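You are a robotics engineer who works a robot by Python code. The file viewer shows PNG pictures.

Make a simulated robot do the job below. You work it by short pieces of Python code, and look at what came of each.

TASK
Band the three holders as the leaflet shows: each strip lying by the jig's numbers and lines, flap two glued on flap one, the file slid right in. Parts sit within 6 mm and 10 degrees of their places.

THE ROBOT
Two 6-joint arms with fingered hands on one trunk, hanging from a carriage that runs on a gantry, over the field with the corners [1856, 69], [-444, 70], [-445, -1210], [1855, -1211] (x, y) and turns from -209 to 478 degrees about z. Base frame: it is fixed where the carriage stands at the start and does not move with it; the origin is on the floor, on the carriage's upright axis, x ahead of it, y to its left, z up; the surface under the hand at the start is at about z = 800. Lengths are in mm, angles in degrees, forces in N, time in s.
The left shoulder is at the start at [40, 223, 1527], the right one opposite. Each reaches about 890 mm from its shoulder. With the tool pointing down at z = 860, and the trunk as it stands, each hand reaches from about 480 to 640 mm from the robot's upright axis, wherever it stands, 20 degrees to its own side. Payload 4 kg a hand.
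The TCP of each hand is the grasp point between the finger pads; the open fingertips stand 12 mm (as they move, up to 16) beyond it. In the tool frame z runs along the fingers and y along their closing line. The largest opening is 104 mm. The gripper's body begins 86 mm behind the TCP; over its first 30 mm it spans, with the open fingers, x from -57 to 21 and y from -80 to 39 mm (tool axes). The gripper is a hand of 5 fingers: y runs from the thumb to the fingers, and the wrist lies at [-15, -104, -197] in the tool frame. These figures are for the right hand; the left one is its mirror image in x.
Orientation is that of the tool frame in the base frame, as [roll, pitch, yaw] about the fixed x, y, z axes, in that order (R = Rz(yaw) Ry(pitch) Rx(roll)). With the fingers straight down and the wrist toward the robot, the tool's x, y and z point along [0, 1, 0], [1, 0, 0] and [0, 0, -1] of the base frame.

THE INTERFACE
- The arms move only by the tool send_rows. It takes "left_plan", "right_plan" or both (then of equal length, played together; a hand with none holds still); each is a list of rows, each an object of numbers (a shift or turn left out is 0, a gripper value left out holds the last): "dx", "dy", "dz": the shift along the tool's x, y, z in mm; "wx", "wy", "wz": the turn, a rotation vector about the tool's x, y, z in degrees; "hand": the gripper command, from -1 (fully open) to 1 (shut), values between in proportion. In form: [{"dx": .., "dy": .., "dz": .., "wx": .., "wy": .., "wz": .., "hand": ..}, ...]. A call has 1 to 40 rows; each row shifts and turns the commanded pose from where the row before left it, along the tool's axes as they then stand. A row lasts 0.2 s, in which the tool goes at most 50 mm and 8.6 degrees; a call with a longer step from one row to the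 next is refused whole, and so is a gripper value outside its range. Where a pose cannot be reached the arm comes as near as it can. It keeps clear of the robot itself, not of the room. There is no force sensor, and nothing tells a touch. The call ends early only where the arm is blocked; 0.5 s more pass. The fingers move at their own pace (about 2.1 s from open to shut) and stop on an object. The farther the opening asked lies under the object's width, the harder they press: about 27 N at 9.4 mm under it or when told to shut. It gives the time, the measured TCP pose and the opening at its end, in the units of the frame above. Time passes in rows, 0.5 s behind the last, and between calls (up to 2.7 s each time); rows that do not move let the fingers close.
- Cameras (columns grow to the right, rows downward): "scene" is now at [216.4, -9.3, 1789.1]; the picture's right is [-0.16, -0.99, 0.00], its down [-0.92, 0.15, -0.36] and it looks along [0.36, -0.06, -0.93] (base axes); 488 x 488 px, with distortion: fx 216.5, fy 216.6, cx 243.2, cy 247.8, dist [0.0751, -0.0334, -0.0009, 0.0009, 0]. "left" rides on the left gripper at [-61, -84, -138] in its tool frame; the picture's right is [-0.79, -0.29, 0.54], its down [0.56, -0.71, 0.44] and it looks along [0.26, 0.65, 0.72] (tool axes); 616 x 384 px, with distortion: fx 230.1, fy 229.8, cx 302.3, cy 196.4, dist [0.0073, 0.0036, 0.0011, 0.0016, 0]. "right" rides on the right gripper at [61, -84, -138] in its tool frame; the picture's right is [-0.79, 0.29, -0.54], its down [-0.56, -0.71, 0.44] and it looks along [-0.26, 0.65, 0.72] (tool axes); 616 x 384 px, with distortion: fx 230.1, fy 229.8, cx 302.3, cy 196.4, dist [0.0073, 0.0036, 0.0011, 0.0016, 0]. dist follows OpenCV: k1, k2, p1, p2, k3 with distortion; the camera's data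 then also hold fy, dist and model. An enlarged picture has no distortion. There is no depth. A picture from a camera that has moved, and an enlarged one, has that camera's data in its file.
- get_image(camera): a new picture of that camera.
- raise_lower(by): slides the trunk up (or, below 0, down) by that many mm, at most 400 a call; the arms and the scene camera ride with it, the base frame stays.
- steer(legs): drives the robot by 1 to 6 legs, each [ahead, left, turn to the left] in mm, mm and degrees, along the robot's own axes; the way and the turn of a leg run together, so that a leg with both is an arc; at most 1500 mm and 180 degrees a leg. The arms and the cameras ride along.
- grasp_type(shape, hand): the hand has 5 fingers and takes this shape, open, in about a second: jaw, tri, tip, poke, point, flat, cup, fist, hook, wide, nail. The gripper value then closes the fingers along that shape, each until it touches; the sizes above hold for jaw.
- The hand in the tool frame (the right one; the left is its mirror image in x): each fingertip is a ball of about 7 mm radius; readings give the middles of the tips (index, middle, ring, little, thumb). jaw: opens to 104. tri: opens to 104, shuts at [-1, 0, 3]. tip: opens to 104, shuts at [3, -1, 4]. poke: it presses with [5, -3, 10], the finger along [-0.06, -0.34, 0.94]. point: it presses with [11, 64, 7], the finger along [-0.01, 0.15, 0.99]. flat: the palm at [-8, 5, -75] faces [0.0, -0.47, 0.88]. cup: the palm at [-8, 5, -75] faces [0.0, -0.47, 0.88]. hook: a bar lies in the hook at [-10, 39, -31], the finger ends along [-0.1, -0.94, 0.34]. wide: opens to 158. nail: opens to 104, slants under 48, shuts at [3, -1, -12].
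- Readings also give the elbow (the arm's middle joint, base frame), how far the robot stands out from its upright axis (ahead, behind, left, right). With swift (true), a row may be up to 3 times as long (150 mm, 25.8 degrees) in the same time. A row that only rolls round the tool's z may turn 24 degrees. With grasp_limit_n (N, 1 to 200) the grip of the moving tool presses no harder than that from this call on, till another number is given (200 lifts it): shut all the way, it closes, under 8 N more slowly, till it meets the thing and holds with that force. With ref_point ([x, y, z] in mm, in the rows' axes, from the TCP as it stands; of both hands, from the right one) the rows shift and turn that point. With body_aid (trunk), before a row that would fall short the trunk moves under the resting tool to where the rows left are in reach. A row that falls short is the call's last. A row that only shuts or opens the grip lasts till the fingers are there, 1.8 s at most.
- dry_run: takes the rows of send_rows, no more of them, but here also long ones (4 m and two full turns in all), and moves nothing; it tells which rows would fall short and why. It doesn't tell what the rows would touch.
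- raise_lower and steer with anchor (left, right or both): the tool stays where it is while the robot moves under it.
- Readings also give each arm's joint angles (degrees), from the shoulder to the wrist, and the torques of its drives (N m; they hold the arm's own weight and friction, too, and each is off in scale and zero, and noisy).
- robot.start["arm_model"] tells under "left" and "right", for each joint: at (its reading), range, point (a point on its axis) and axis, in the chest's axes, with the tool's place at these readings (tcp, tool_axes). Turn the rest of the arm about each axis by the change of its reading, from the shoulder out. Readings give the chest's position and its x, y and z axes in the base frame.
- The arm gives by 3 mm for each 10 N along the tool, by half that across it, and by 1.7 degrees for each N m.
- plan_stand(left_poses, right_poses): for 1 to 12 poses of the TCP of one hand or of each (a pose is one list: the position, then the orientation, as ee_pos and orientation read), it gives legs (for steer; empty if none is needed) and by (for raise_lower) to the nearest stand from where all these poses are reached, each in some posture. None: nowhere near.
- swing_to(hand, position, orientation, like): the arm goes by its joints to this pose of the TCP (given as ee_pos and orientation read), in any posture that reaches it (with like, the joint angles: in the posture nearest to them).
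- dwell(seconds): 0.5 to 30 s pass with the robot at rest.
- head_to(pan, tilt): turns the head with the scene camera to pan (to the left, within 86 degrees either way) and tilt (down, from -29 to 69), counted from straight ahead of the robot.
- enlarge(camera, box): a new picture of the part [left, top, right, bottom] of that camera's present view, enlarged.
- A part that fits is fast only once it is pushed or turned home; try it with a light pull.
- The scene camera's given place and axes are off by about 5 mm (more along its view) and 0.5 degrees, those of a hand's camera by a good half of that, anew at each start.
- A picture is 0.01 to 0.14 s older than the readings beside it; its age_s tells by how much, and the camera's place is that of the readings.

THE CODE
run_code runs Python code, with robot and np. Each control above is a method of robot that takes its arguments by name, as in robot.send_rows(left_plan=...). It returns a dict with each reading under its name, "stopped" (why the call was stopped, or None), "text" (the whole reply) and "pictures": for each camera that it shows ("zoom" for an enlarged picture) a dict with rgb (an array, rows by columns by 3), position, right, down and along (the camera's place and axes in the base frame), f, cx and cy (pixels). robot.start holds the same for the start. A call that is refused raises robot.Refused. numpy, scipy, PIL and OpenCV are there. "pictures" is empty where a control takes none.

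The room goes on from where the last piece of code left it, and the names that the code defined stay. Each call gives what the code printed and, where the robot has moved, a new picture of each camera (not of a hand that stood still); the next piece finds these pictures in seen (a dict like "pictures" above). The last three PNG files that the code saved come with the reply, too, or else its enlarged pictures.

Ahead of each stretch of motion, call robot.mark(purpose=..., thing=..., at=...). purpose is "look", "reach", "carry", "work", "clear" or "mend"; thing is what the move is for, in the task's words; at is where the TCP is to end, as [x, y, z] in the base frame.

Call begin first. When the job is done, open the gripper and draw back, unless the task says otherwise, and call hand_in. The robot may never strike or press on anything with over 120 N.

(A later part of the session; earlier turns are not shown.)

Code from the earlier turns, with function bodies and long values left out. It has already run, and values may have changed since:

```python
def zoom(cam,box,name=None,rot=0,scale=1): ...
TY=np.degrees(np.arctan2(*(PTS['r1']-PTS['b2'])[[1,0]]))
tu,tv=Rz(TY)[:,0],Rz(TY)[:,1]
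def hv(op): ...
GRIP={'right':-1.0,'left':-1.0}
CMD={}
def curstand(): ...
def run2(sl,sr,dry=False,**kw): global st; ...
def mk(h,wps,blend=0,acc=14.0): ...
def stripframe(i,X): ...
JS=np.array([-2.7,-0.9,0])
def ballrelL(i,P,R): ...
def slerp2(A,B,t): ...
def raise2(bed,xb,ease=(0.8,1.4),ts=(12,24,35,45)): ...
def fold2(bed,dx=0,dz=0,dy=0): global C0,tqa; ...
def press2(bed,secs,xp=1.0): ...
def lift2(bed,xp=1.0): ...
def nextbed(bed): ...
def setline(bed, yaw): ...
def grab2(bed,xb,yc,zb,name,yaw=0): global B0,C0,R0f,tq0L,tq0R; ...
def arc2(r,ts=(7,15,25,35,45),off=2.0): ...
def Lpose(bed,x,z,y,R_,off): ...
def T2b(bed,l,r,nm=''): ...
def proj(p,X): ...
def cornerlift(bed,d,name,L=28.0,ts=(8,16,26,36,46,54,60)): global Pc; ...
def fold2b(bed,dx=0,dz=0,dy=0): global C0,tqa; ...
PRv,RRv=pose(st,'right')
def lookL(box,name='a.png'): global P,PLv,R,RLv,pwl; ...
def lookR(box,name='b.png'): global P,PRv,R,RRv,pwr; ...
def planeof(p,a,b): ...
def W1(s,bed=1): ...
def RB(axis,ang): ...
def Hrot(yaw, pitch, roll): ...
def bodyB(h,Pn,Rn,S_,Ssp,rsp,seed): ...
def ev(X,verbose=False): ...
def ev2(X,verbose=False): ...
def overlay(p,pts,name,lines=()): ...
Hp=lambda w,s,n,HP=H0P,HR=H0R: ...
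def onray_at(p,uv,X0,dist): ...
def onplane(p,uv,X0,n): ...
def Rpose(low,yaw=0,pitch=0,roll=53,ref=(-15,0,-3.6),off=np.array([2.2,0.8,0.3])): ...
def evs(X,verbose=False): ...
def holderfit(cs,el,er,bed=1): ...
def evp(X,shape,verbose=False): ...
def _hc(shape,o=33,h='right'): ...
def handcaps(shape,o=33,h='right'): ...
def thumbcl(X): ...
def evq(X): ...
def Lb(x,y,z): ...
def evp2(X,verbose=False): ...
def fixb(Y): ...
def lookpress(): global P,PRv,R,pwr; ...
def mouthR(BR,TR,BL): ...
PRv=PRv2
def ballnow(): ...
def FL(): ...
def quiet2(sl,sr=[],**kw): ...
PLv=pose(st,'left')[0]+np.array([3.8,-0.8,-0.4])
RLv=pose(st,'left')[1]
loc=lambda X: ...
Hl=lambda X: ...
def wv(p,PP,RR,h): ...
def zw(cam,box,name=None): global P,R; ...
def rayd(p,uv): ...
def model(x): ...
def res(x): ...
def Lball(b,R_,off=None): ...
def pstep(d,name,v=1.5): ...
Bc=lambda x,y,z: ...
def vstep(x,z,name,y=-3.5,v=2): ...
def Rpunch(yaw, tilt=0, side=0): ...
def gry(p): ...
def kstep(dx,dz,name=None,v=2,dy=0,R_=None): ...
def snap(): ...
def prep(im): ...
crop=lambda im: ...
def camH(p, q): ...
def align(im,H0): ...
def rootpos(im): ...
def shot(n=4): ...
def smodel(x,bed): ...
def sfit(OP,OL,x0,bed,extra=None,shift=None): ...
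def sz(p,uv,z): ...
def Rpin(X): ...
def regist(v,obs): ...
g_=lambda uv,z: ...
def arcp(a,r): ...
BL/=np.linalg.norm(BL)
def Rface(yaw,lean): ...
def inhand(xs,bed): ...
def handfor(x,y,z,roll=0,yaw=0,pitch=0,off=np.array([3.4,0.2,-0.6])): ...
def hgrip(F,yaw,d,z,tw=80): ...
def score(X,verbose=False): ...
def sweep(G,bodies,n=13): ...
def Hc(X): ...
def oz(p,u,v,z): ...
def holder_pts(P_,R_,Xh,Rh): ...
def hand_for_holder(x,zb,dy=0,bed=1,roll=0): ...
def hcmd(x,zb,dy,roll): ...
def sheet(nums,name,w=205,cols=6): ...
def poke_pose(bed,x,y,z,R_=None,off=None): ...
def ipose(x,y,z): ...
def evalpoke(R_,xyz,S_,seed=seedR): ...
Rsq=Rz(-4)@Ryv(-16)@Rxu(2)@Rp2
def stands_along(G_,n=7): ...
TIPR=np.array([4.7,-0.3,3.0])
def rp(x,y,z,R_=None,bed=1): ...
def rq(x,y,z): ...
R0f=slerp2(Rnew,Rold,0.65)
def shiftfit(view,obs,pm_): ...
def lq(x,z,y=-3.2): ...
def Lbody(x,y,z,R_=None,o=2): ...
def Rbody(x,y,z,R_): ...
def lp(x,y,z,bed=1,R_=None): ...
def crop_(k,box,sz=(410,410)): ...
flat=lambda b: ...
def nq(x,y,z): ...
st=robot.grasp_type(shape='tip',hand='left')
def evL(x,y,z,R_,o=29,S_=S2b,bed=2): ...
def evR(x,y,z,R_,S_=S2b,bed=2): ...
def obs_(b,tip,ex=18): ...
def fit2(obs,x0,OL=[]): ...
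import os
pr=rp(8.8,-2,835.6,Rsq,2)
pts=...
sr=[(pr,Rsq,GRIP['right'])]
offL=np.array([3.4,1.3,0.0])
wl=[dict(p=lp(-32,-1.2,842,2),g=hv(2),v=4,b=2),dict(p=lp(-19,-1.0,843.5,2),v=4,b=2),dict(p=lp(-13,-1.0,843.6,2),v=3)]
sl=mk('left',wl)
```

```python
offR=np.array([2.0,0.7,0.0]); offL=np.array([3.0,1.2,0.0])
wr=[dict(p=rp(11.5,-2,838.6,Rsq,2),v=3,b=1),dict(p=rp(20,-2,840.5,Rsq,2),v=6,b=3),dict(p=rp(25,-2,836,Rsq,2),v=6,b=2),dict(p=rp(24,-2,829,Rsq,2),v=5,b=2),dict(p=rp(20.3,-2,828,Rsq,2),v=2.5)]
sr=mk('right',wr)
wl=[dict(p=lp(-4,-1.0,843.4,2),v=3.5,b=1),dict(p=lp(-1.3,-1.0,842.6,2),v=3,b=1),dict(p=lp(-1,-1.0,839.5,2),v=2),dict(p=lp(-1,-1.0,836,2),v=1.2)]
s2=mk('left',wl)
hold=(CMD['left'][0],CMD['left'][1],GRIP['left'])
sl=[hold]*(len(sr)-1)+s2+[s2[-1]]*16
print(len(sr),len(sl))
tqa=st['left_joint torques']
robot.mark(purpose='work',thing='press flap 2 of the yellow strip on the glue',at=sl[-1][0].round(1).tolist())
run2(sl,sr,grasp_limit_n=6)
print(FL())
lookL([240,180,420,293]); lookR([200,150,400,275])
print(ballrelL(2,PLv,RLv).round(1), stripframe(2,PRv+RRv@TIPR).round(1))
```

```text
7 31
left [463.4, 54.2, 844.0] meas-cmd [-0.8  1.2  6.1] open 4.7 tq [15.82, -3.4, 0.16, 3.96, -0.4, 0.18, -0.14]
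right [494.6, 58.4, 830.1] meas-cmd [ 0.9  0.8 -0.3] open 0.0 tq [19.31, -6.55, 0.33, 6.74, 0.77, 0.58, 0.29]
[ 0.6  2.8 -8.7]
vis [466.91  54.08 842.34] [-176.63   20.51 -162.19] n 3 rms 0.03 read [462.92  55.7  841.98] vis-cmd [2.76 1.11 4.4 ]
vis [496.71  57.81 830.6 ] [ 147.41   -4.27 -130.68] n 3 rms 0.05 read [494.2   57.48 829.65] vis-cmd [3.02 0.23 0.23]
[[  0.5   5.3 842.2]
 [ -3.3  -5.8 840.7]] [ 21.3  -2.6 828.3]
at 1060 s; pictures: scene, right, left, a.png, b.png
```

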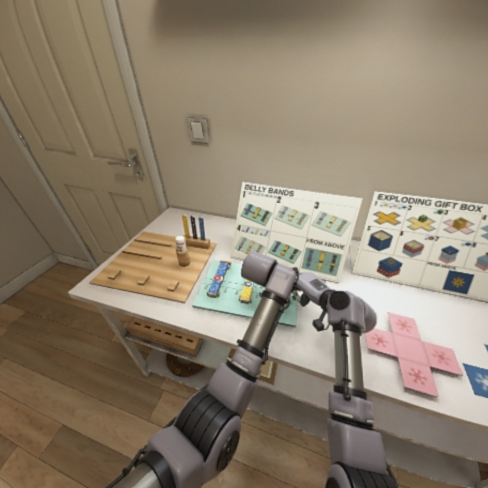

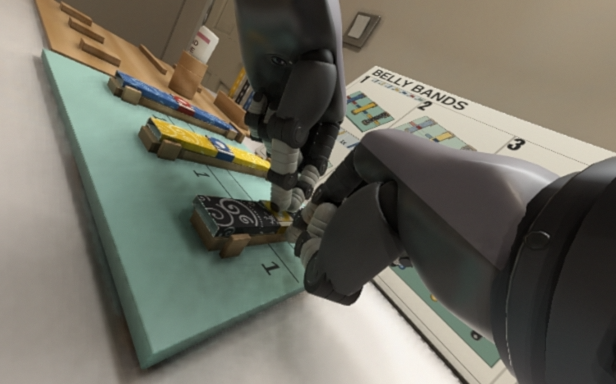

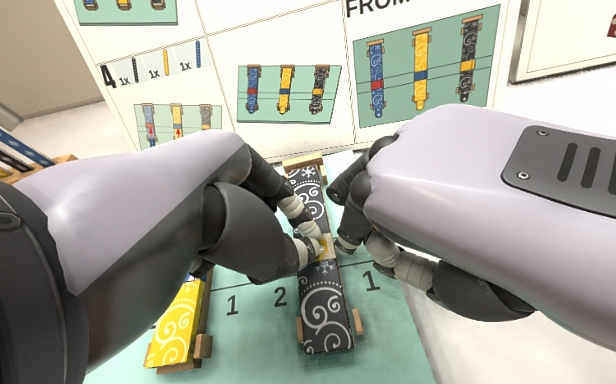

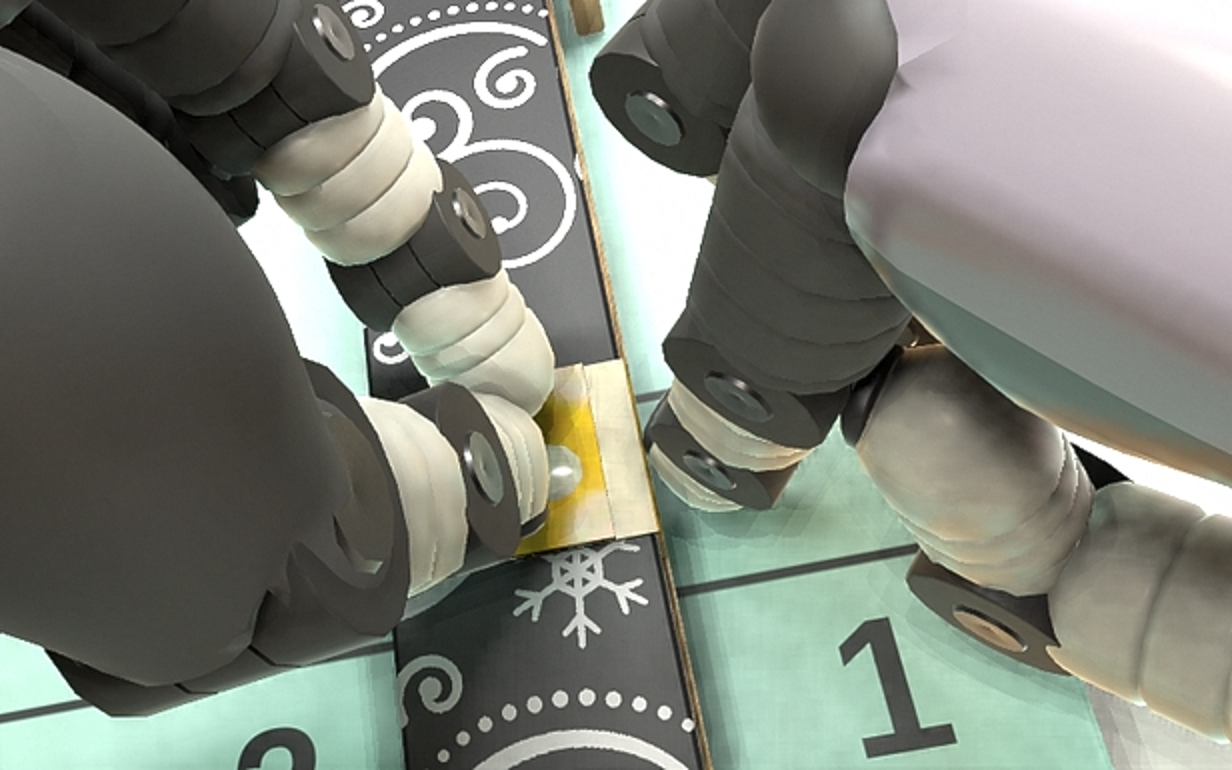

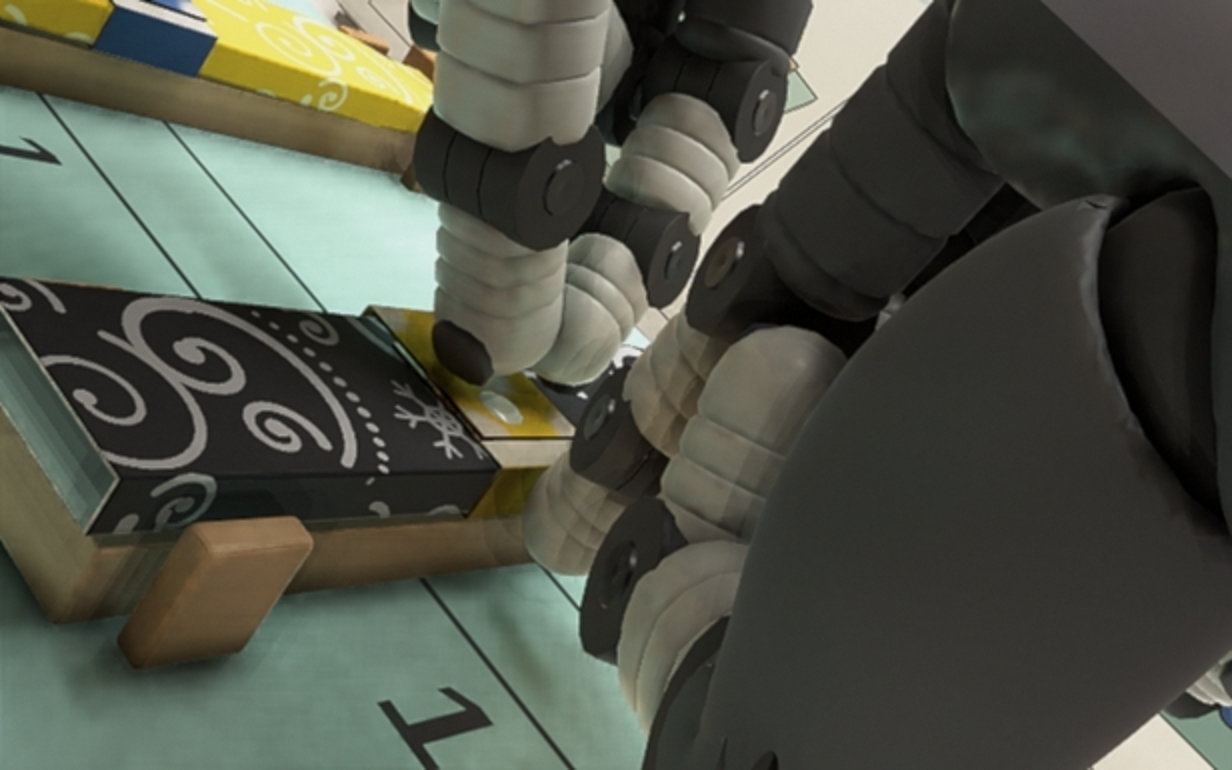

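```python
hold=(CMD['left'][0],CMD['left'][1],GRIP['left'])
s2=mk('left',[dict(p=lp(-1.5,-1,843,2),v=4),dict(p=lp(-4,-1,856,2),v=8)])
sl=[hold]*5+s2
sr=[(CMD['right'][0],CMD['right'][1],GRIP['right'])]*7+mk('right',[dict(p=rp(30,-3,831,Rsq,2),v=6)])
robot.mark(purpose='clear',thing='yellow band',at=sl[-1][0].round(1).tolist())
run2(sl,sr)
lookL([240,200,420,313]); lookR([180,150,380,275])
```

```text
left [461.6, 53.5, 859.4] meas-cmd [0.4 0.8 1.5] open 4.9 tq [21.33, -3.41, 0.06, 7.02, -0.7, 0.58, -0.02]
right [502.6, 56.6, 833.8] meas-cmd [-0.8 -0.9  0.4] open 0.0 tq [19.16, -3.87, 0.33, 6.13, 0.17, 0.59, 0.16]
vis [465.44  54.16 858.18] [-176.43   20.38 -162.08] n 4 rms 0.05 read [461.62  54.17 857.94] vis-cmd [4.27 1.48 0.25]
vis [505.03  56.71 832.06] [ 147.3    -4.37 -130.62] n 3 rms 0.05 read [501.93  57.08 831.34] vis-cmd [ 1.59 -0.8  -1.3 ]
at 1062 s; pictures: scene, right, left, a.png, b.png
```

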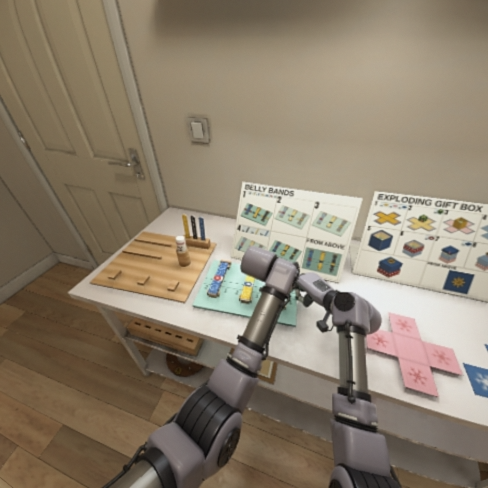

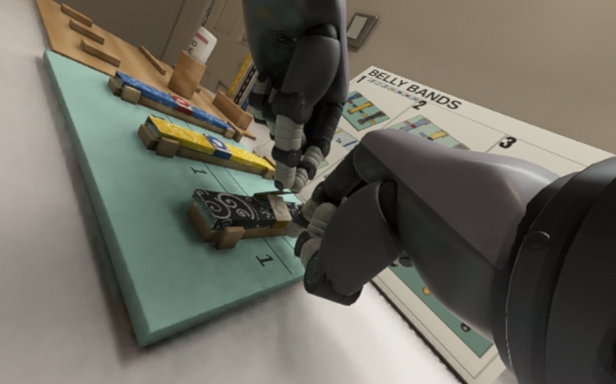

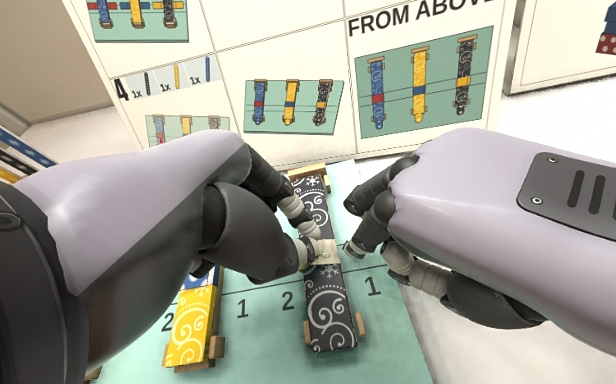

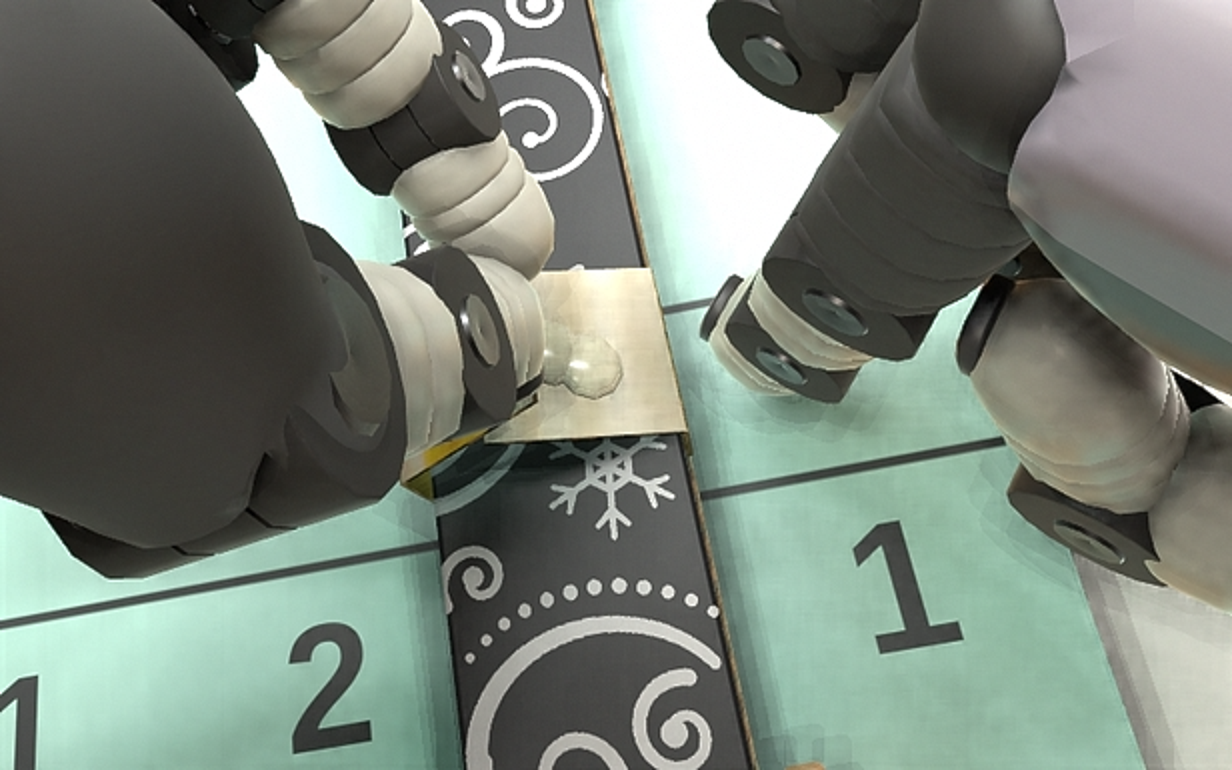

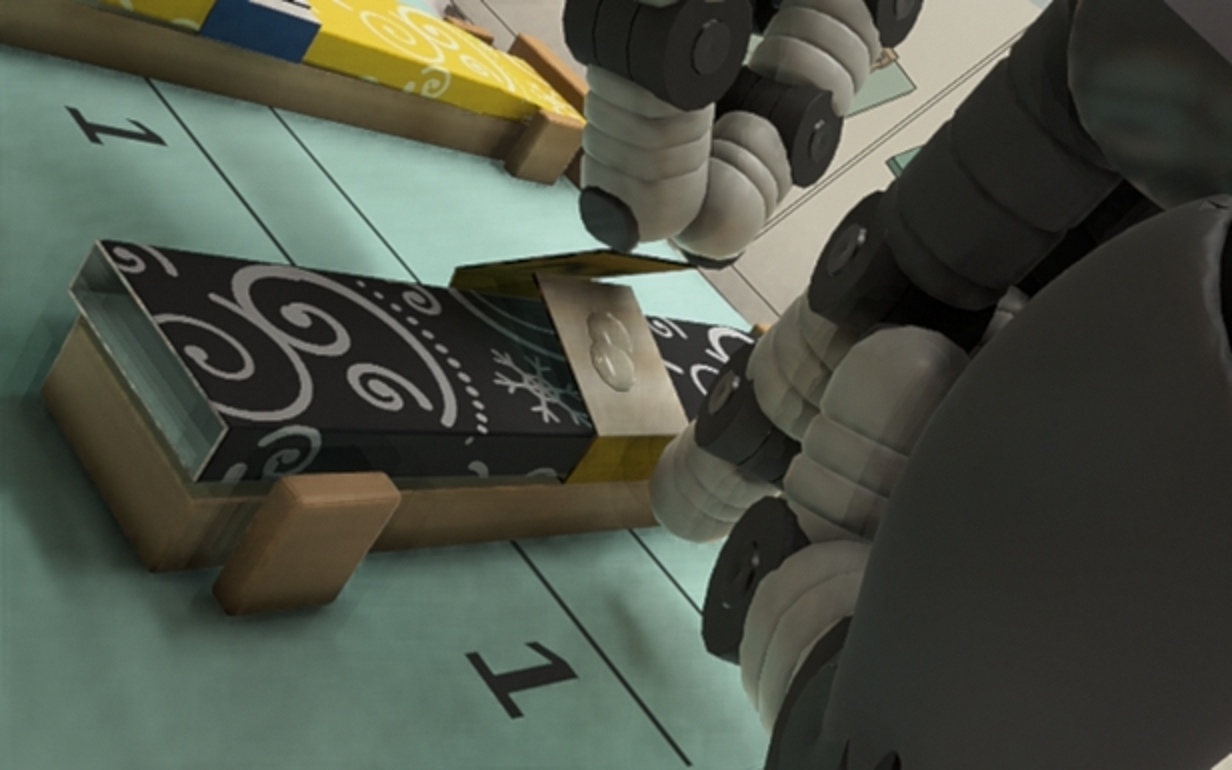

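```python
import glob
num=lambda f:int(os.path.basename(f).split('_')[0])
fl=sorted([f for f in glob.glob('pics/*_left.png')],key=num); print([num(f) for f in fl[-40:]])
fr=sorted([f for f in glob.glob('pics/*_right.png')],key=num); print([num(f) for f in fr[-40:]])
sheet(fl[-42:],'s1.png',w=230,cols=6)
```

```text
[3563, 3575, 3579, 3583, 3586, 3590, 3592, 3606, 3608, 3622, 3624, 3633, 3636, 3640, 3644, 3660, 3662, 3678, 3681, 3683, 3689, 3691, 3697, 3699, 3700, 3708, 3710, 3726, 3728, 3744, 3746, 3762, 3764, 3780, 3782, 3798, 3800, 3816, 3818, 3834]
[3536, 3544, 3553, 3561, 3567, 3575, 3579, 3583, 3586, 3590, 3599, 3606, 3615, 3622, 3633, 3636, 3640, 3652, 3660, 3670, 3678, 3681, 3689, 3697, 3699, 3708, 3718, 3726, 3736, 3744, 3754, 3762, 3772, 3780, 3790, 3798, 3808, 3816, 3826, 3834]
at 1062 s; pictures: s1.png
```

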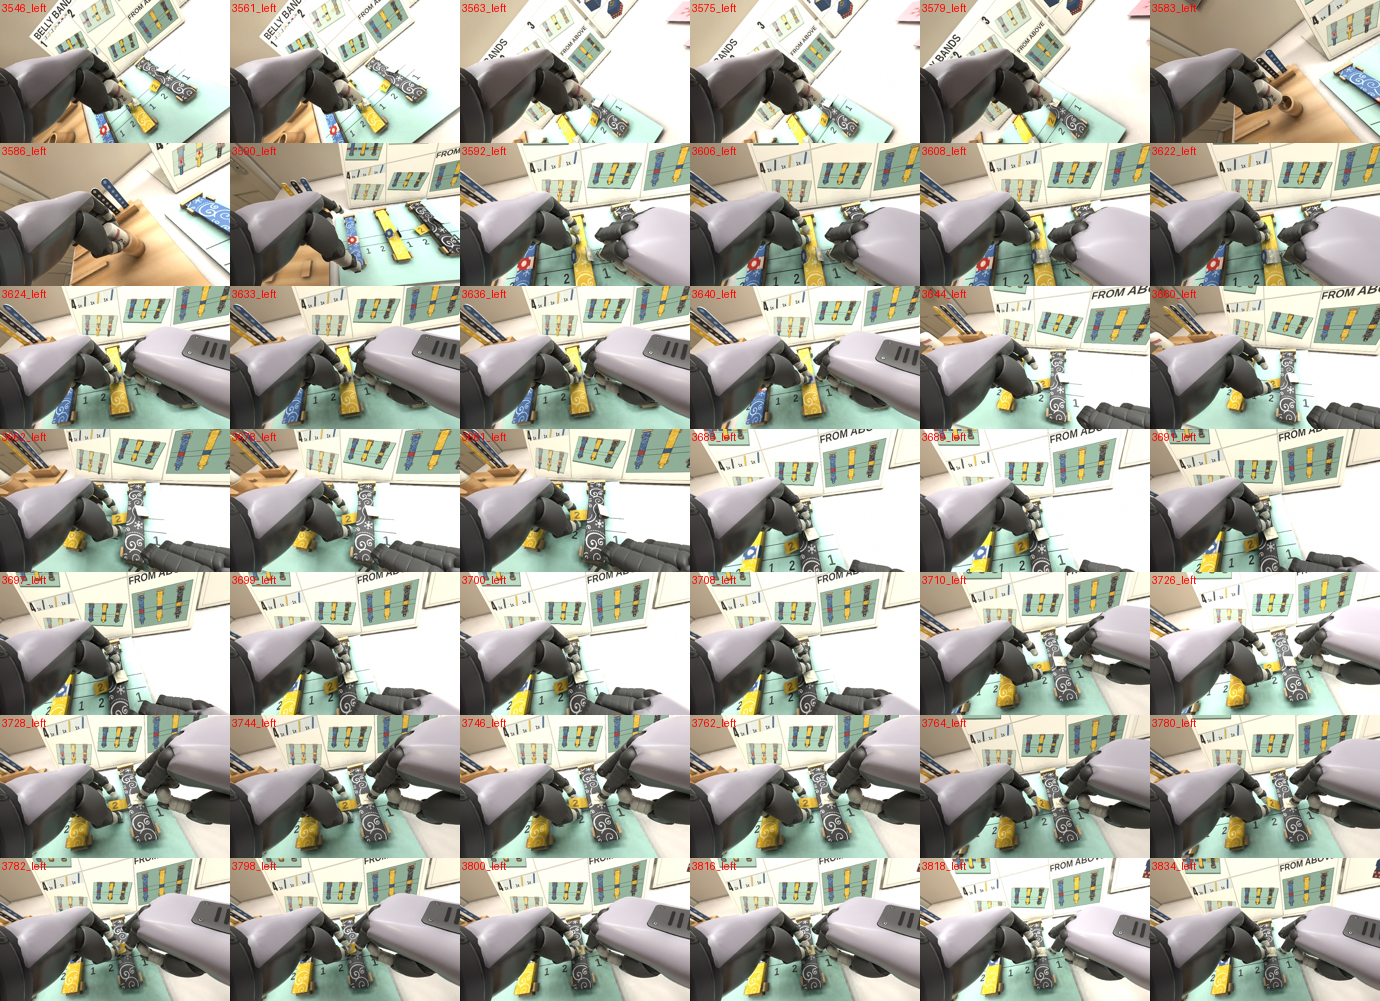

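```python
fz_=sorted([f for f in glob.glob('pics/*_zoom.png') if 3560<=num(f)<=3645],key=num)
sheet(fz_,'s1.png',w=200,cols=8)
print(open('pics/3633_left.json').read()[:800])
```

```text
{"position": [383.9, -24.9, 996.3], "right": [0.9778, -0.022, -0.208], "down": [-0.1387, -0.8129, -0.5657], "along": [-0.1567, 0.5821, -0.7979], "f": 230.1, "cx": 302.3, "cy": 196.4, "fy": 229.8, "dist": [0.0073, 0.0036, 0.0011, 0.0016, 0], "model": "radial", "age_s": 0.124}
at 1062 s; pictures: s1.png
```

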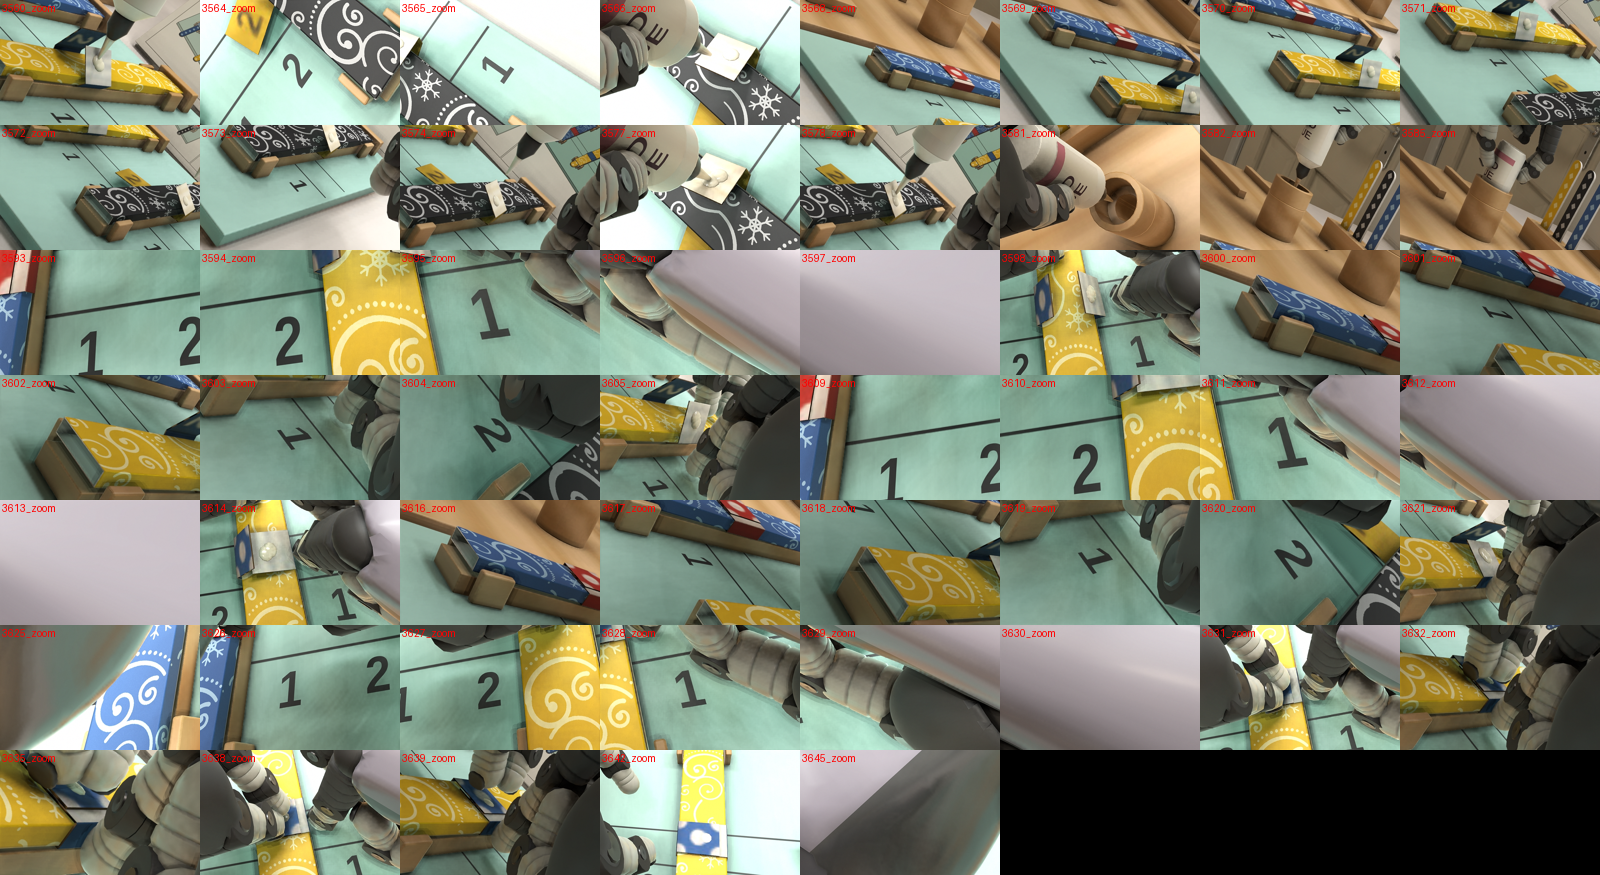

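```python
sheet(['pics/%d_zoom.png'%k for k in (3566,3577,3614,3631,3632,3635,3638,3639,3643)],'s1.png',w=600,cols=3)
fz2=sorted([f for f in glob.glob('pics/*_zoom.png') if 3800<=num(f)<=3840],key=num); print([num(f) for f in fz2])
```

```text
Traceback (most recent call last):
  File "code565", line 1, in <module>
    sheet(['pics/%d_zoom.png'%k for k in (3566,3577,3614,3631,3632,3635,3638,3639,3643)],'s1.png',w=600,cols=3)
    ~~~~~^^^^^^^^^^^^^^^^^^^^^^^^^^^^^^^^^^^^^^^^^^^^^^^^^^^^^^^^^^^^^^^^^^^^^^^^^^^^^^^^^^^^^^^^^^^^^^^^^^^^^^
  File "code459", line 6, in sheet
    im=Image.open(f_).convert('RGB'); im=im.resize((w,int(w*0.625))); ImageDraw.Draw(im).text((2,2),os.path.basename(f_)[:-4],fill=(255,0,0)); ims.append(im)
       ~~~~~~~~~~^^^^
FileNotFoundError: [Errno 2] No such file or directory: 'pics/3643_zoom.png'
at 1062 s; pictures: none, as the robot has not moved
```

```python
fz2=sorted([f for f in glob.glob('pics/*_zoom.png') if 3800<=num(f)<=3840],key=num); print([num(f) for f in fz2])
sheet(['pics/%d_zoom.png'%k for k in (3566,3577,3614,3631,3632,3635,3638,3639,3642)],'s1.png',w=600,cols=3)
```

```text
[3801, 3802, 3803, 3804, 3805, 3806, 3807, 3809, 3810, 3811, 3812, 3813, 3814, 3815, 3819, 3820, 3821, 3822, 3823, 3824, 3825, 3827, 3828, 3829, 3830, 3831, 3832, 3833]
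at 1062 s; pictures: s1.png
```

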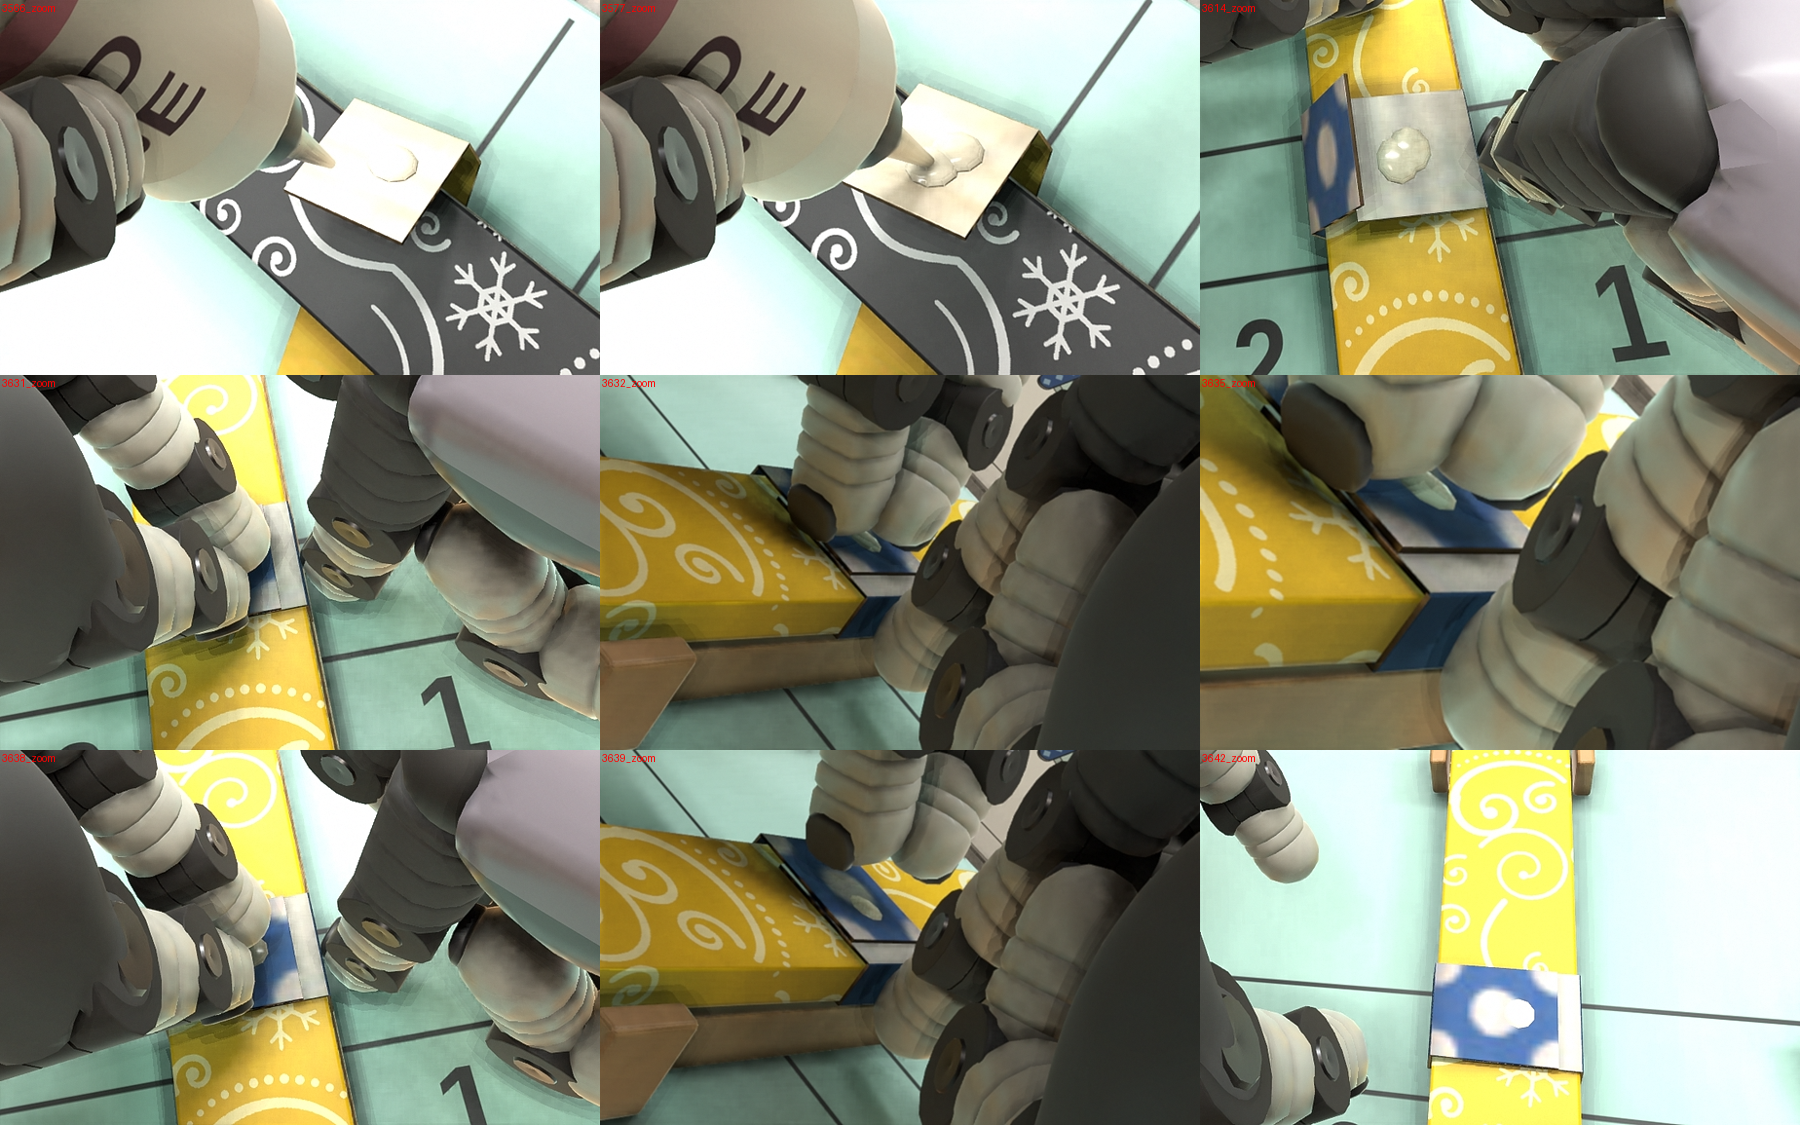

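```python
sr=mk('right',[dict(p=rp(24,-2,829,Rsq,2),v=6,b=2),dict(p=rp(20.0,-2,828,Rsq,2),v=2.5)])
wl=[dict(p=lp(-2,1.0,848,2),v=4,b=1),dict(p=lp(0.3,1.5,842,2),v=2.5,b=1),dict(p=lp(0.5,1.5,831.8,2),v=1.6)]
s2=mk('left',wl)
hold=(CMD['left'][0],CMD['left'][1],GRIP['left'])
sl=[hold]*(len(sr)-2)+s2; sl+=[s2[-1]]*(40-len(sl))
print(len(sr),len(s2))
tqa=st['left_joint torques']
robot.mark(purpose='mend',thing='press flap 2 of the yellow strip on the glue again',at=sl[-1][0].round(1).tolist())
run2(sl,sr,grasp_limit_n=6)
print(FL())
lookL([260,200,380,275]); lookR([230,175,330,238])
print(ballrelL(2,PLv,RLv).round(1), stripframe(2,PRv+RRv@TIPR).round(1))
```

```text
3 12
left [464.4, 58.2, 840.9] meas-cmd [-1.   2.6  7.2] open 5.2 tq [11.73, -2.8, -0.16, 1.93, -0.29, -0.49, -0.27]
right [494.2, 58.3, 831.5] meas-cmd [0.8 0.7 1.1] open 0.0 tq [18.15, -6.46, 0.2, 6.3, 0.4, 0.2, 0.27]
[  1.5   3.2 -13.9]
vis [468.31  59.01 841.74] [-176.38   20.74 -161.98] n 3 rms 0.03 read [463.65  60.1  842.34] vis-cmd [2.9  3.41 8.01]
vis [496.12  58.32 830.69] [ 147.32   -4.26 -130.72] n 3 rms 0.05 read [493.72  58.36 829.95] vis-cmd [2.73 0.77 0.32]
[[  3.9   9.7 840.9]
 [ -0.   -0.6 840.9]] [ 20.7  -2.  828.4]
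at 1071 s; pictures: scene, right, left, a.png, b.png
```

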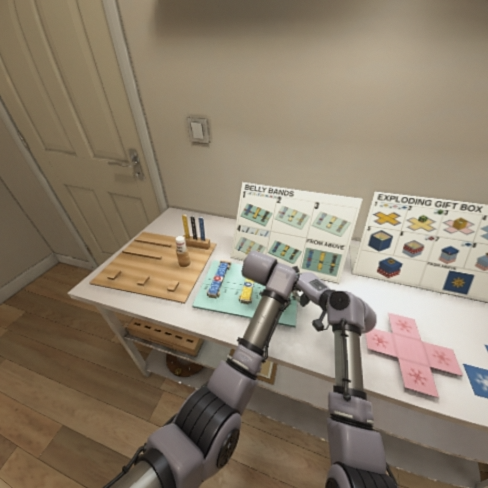

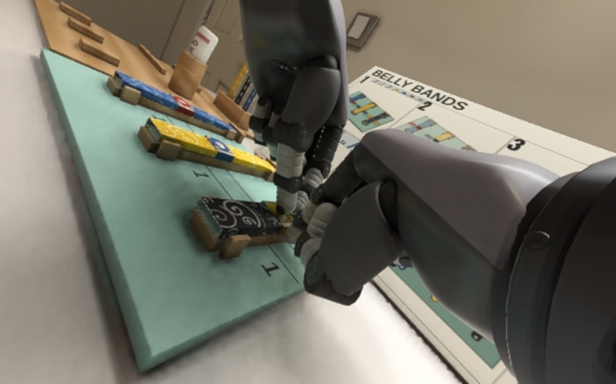

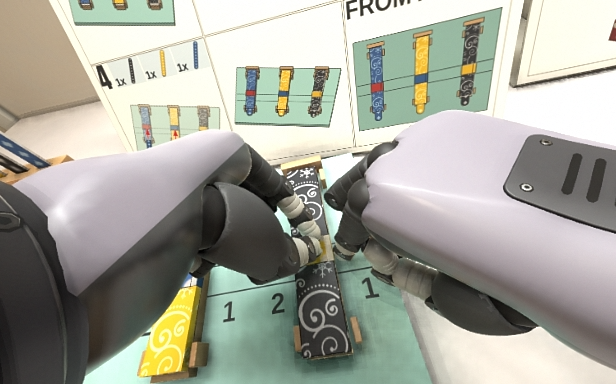

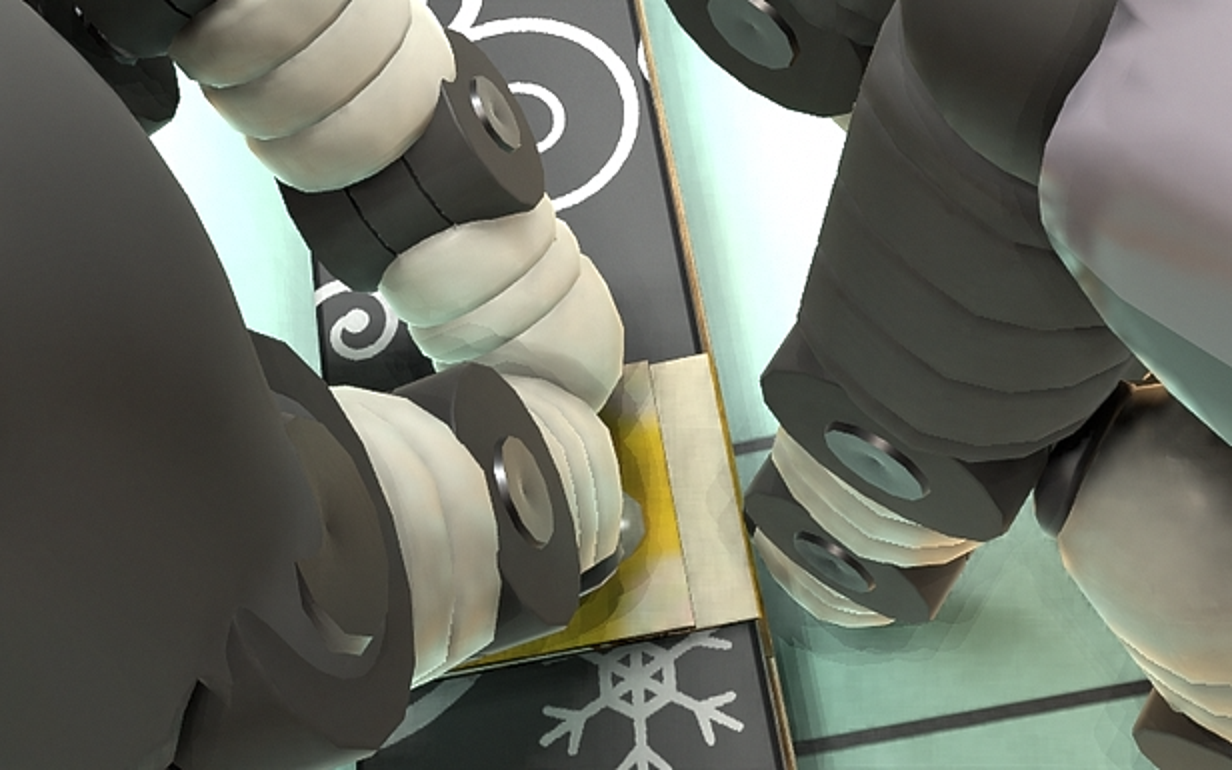

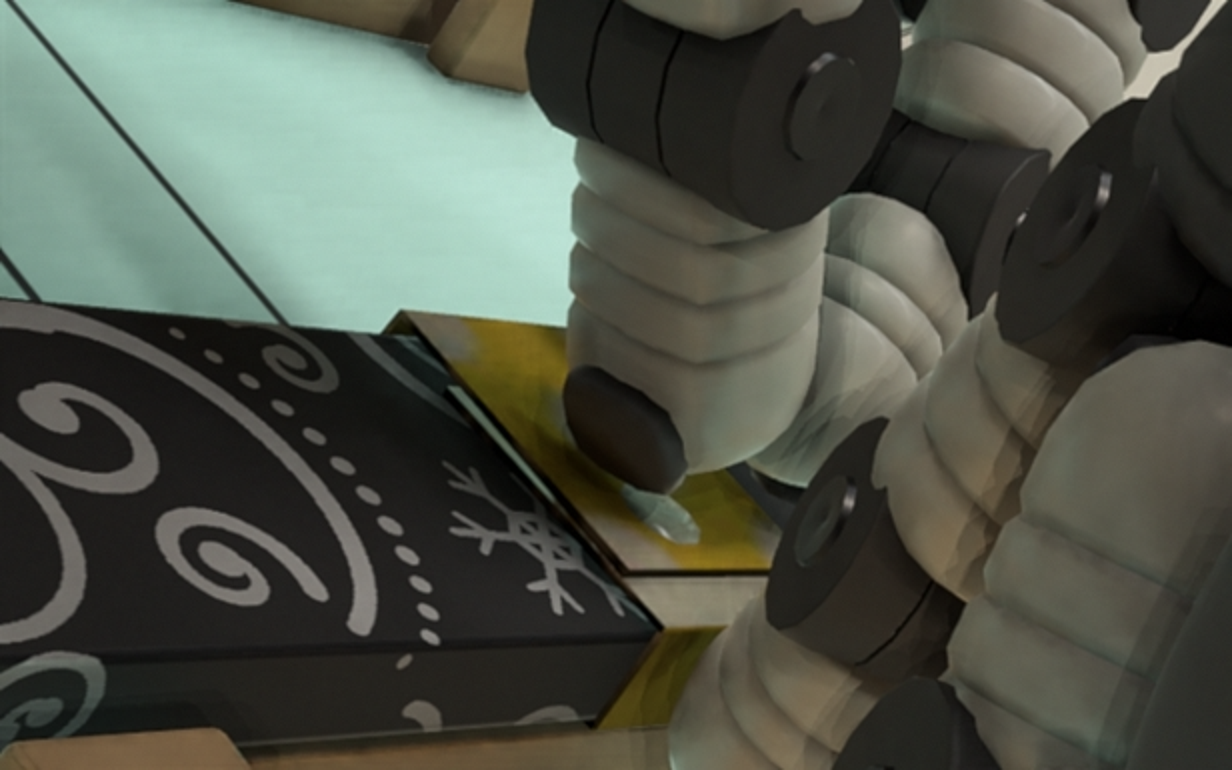

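```python
hold=(CMD['left'][0],CMD['left'][1],GRIP['left'])
sl=[hold]*10+[(lp(0.0,1.0,z,2),R0f,hv(2)) for z in [833.5,835.5,837,838,838.8,839.3,839.7,840,840.3,840.5,840.7,840.9,841.2,841.6,842.5,845,848,850]]
robot.mark(purpose='mend',thing='flap 2 of the yellow strip: ease off and check',at=sl[-1][0].round(1).tolist())
run2(sl,[])
lookL([260,200,380,275]); lookR([230,175,330,238])
```

```text
left [465.3, 55.3, 852.6] meas-cmd [0.3 0.2 0.7] open 4.4 tq [22.06, -3.54, -0.04, 7.27, -0.76, 0.75, -0.02]
right [493.9, 58.3, 830.1] meas-cmd [ 0.5  0.7 -0.3] open 0.0 tq [18.76, -6.9, 0.25, 5.68, 0.63, 0.26, 0.24]
vis [468.38  56.07 852.77] [-176.13   20.7  -161.94] n 4 rms 0.05 read [465.01  57.01 852.23] vis-cmd [3.42 1.02 0.83]
vis [496.77  56.96 830.14] [ 147.33   -4.22 -130.72] n 3 rms 0.05 read [495.08  55.63 830.13] vis-cmd [ 3.38 -0.6  -0.23]
at 1077 s; pictures: scene, left, a.png, b.png
```

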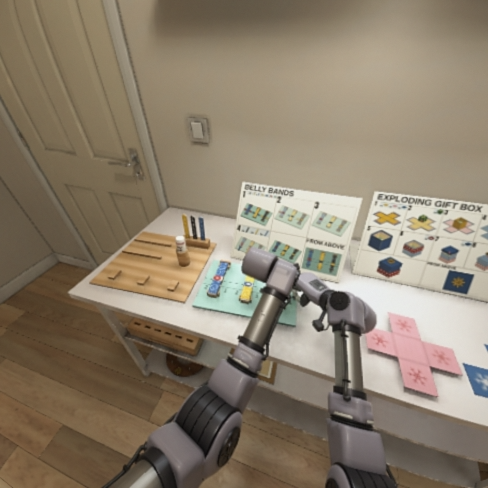

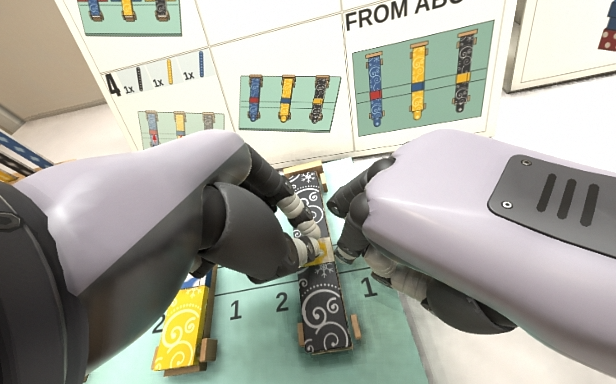

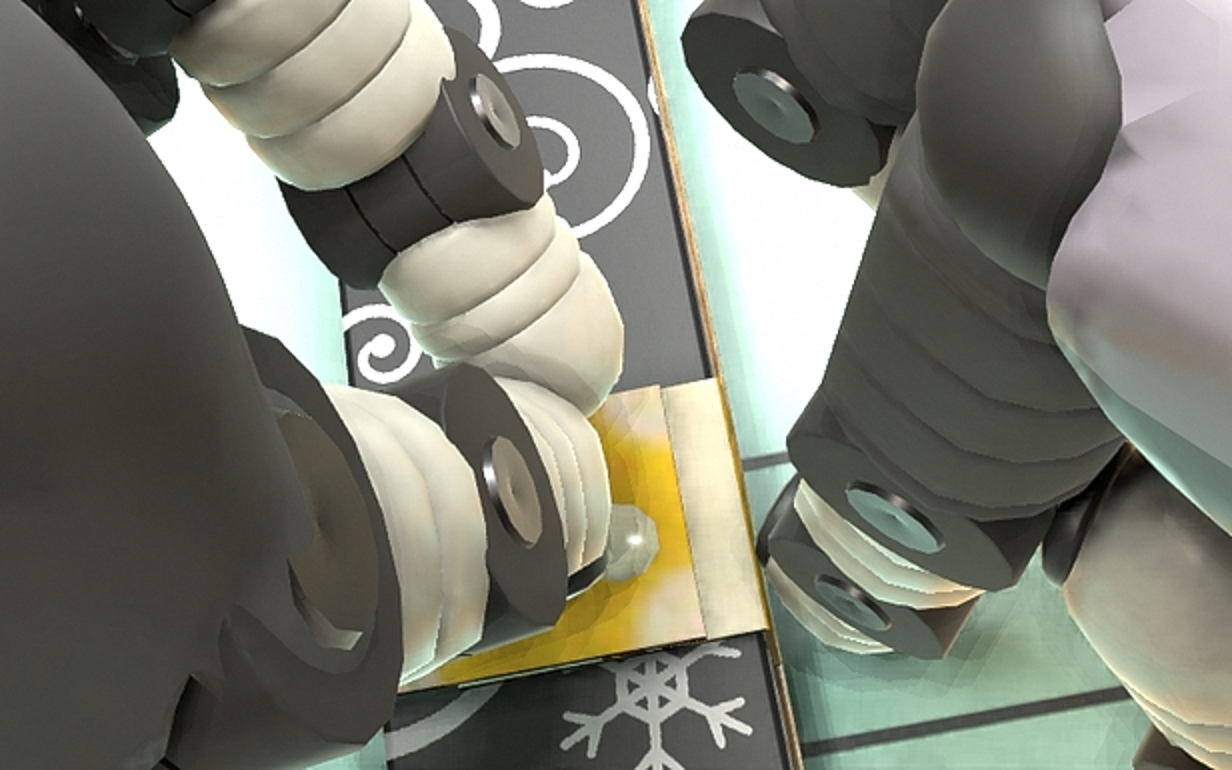

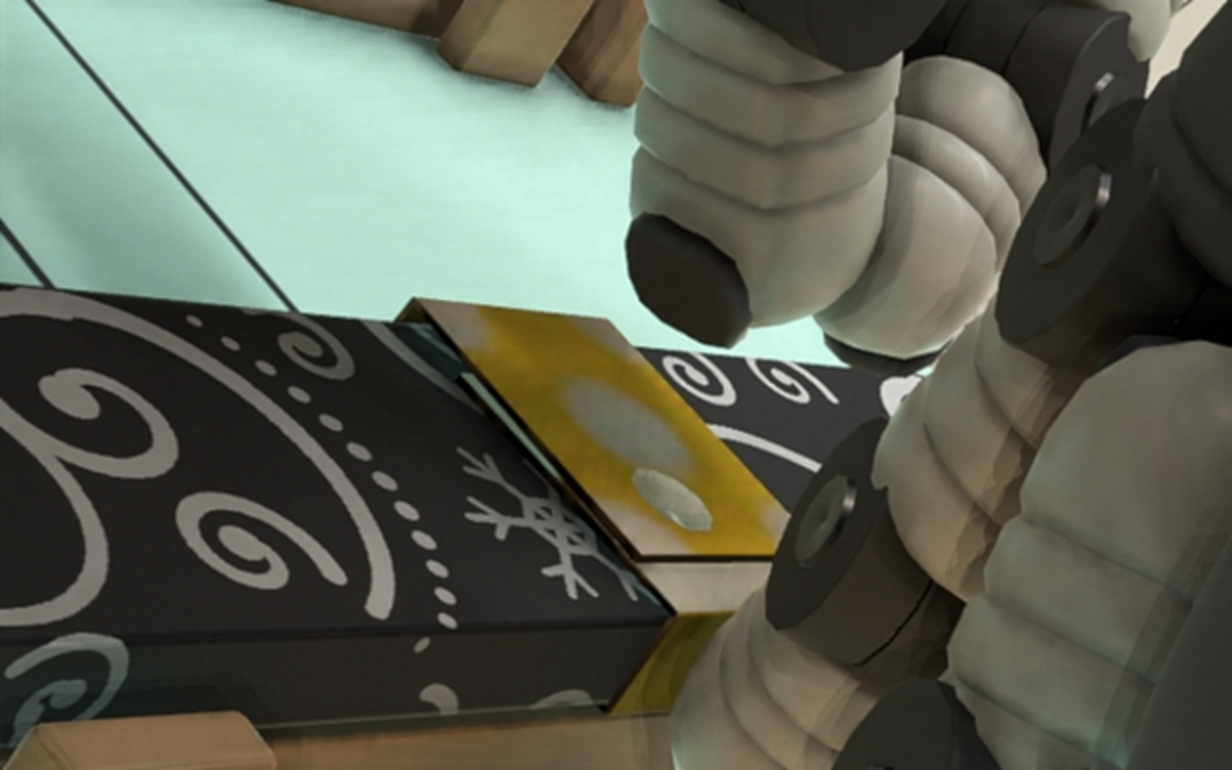

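```python
print('BL',BL,'TY',TY,tu,tv,'JS',JS)
print(st['text'][:200] if 'text' in st else '')
print(curstand())
```

```text
BL [-0.38  0.92  0.04] TY 4.122251449613161 [1.   0.07 0.  ] [-0.07  1.    0.  ] JS [-2.7 -0.9  0. ]
clock: 1076.9
left_ee_pos: [465.3, 55.3, 852.6]
left_orientation: [-176.2, 20.7, -162.0]
left_opening: 4.4
left_shape: tip
left_fingertips: [[-6.2, 4.5, 2.6], [10.0, -2.8, -57.4], [26.7, -4.1, -65.9],
[ 504.8 -675.7   88.1 1113.2]
at 1077 s; pictures: none, as the robot has not moved
```

```python
p1=zoom('left',[340,5,520,145],'a.png',scale=2)
p2=zoom('left',[80,55,350,175],'b.png',scale=2)
p3=zoom('scene',[165,205,225,270],'c.png',scale=2)
```

```text
at 1077 s; pictures: a.png, b.png, c.png
```

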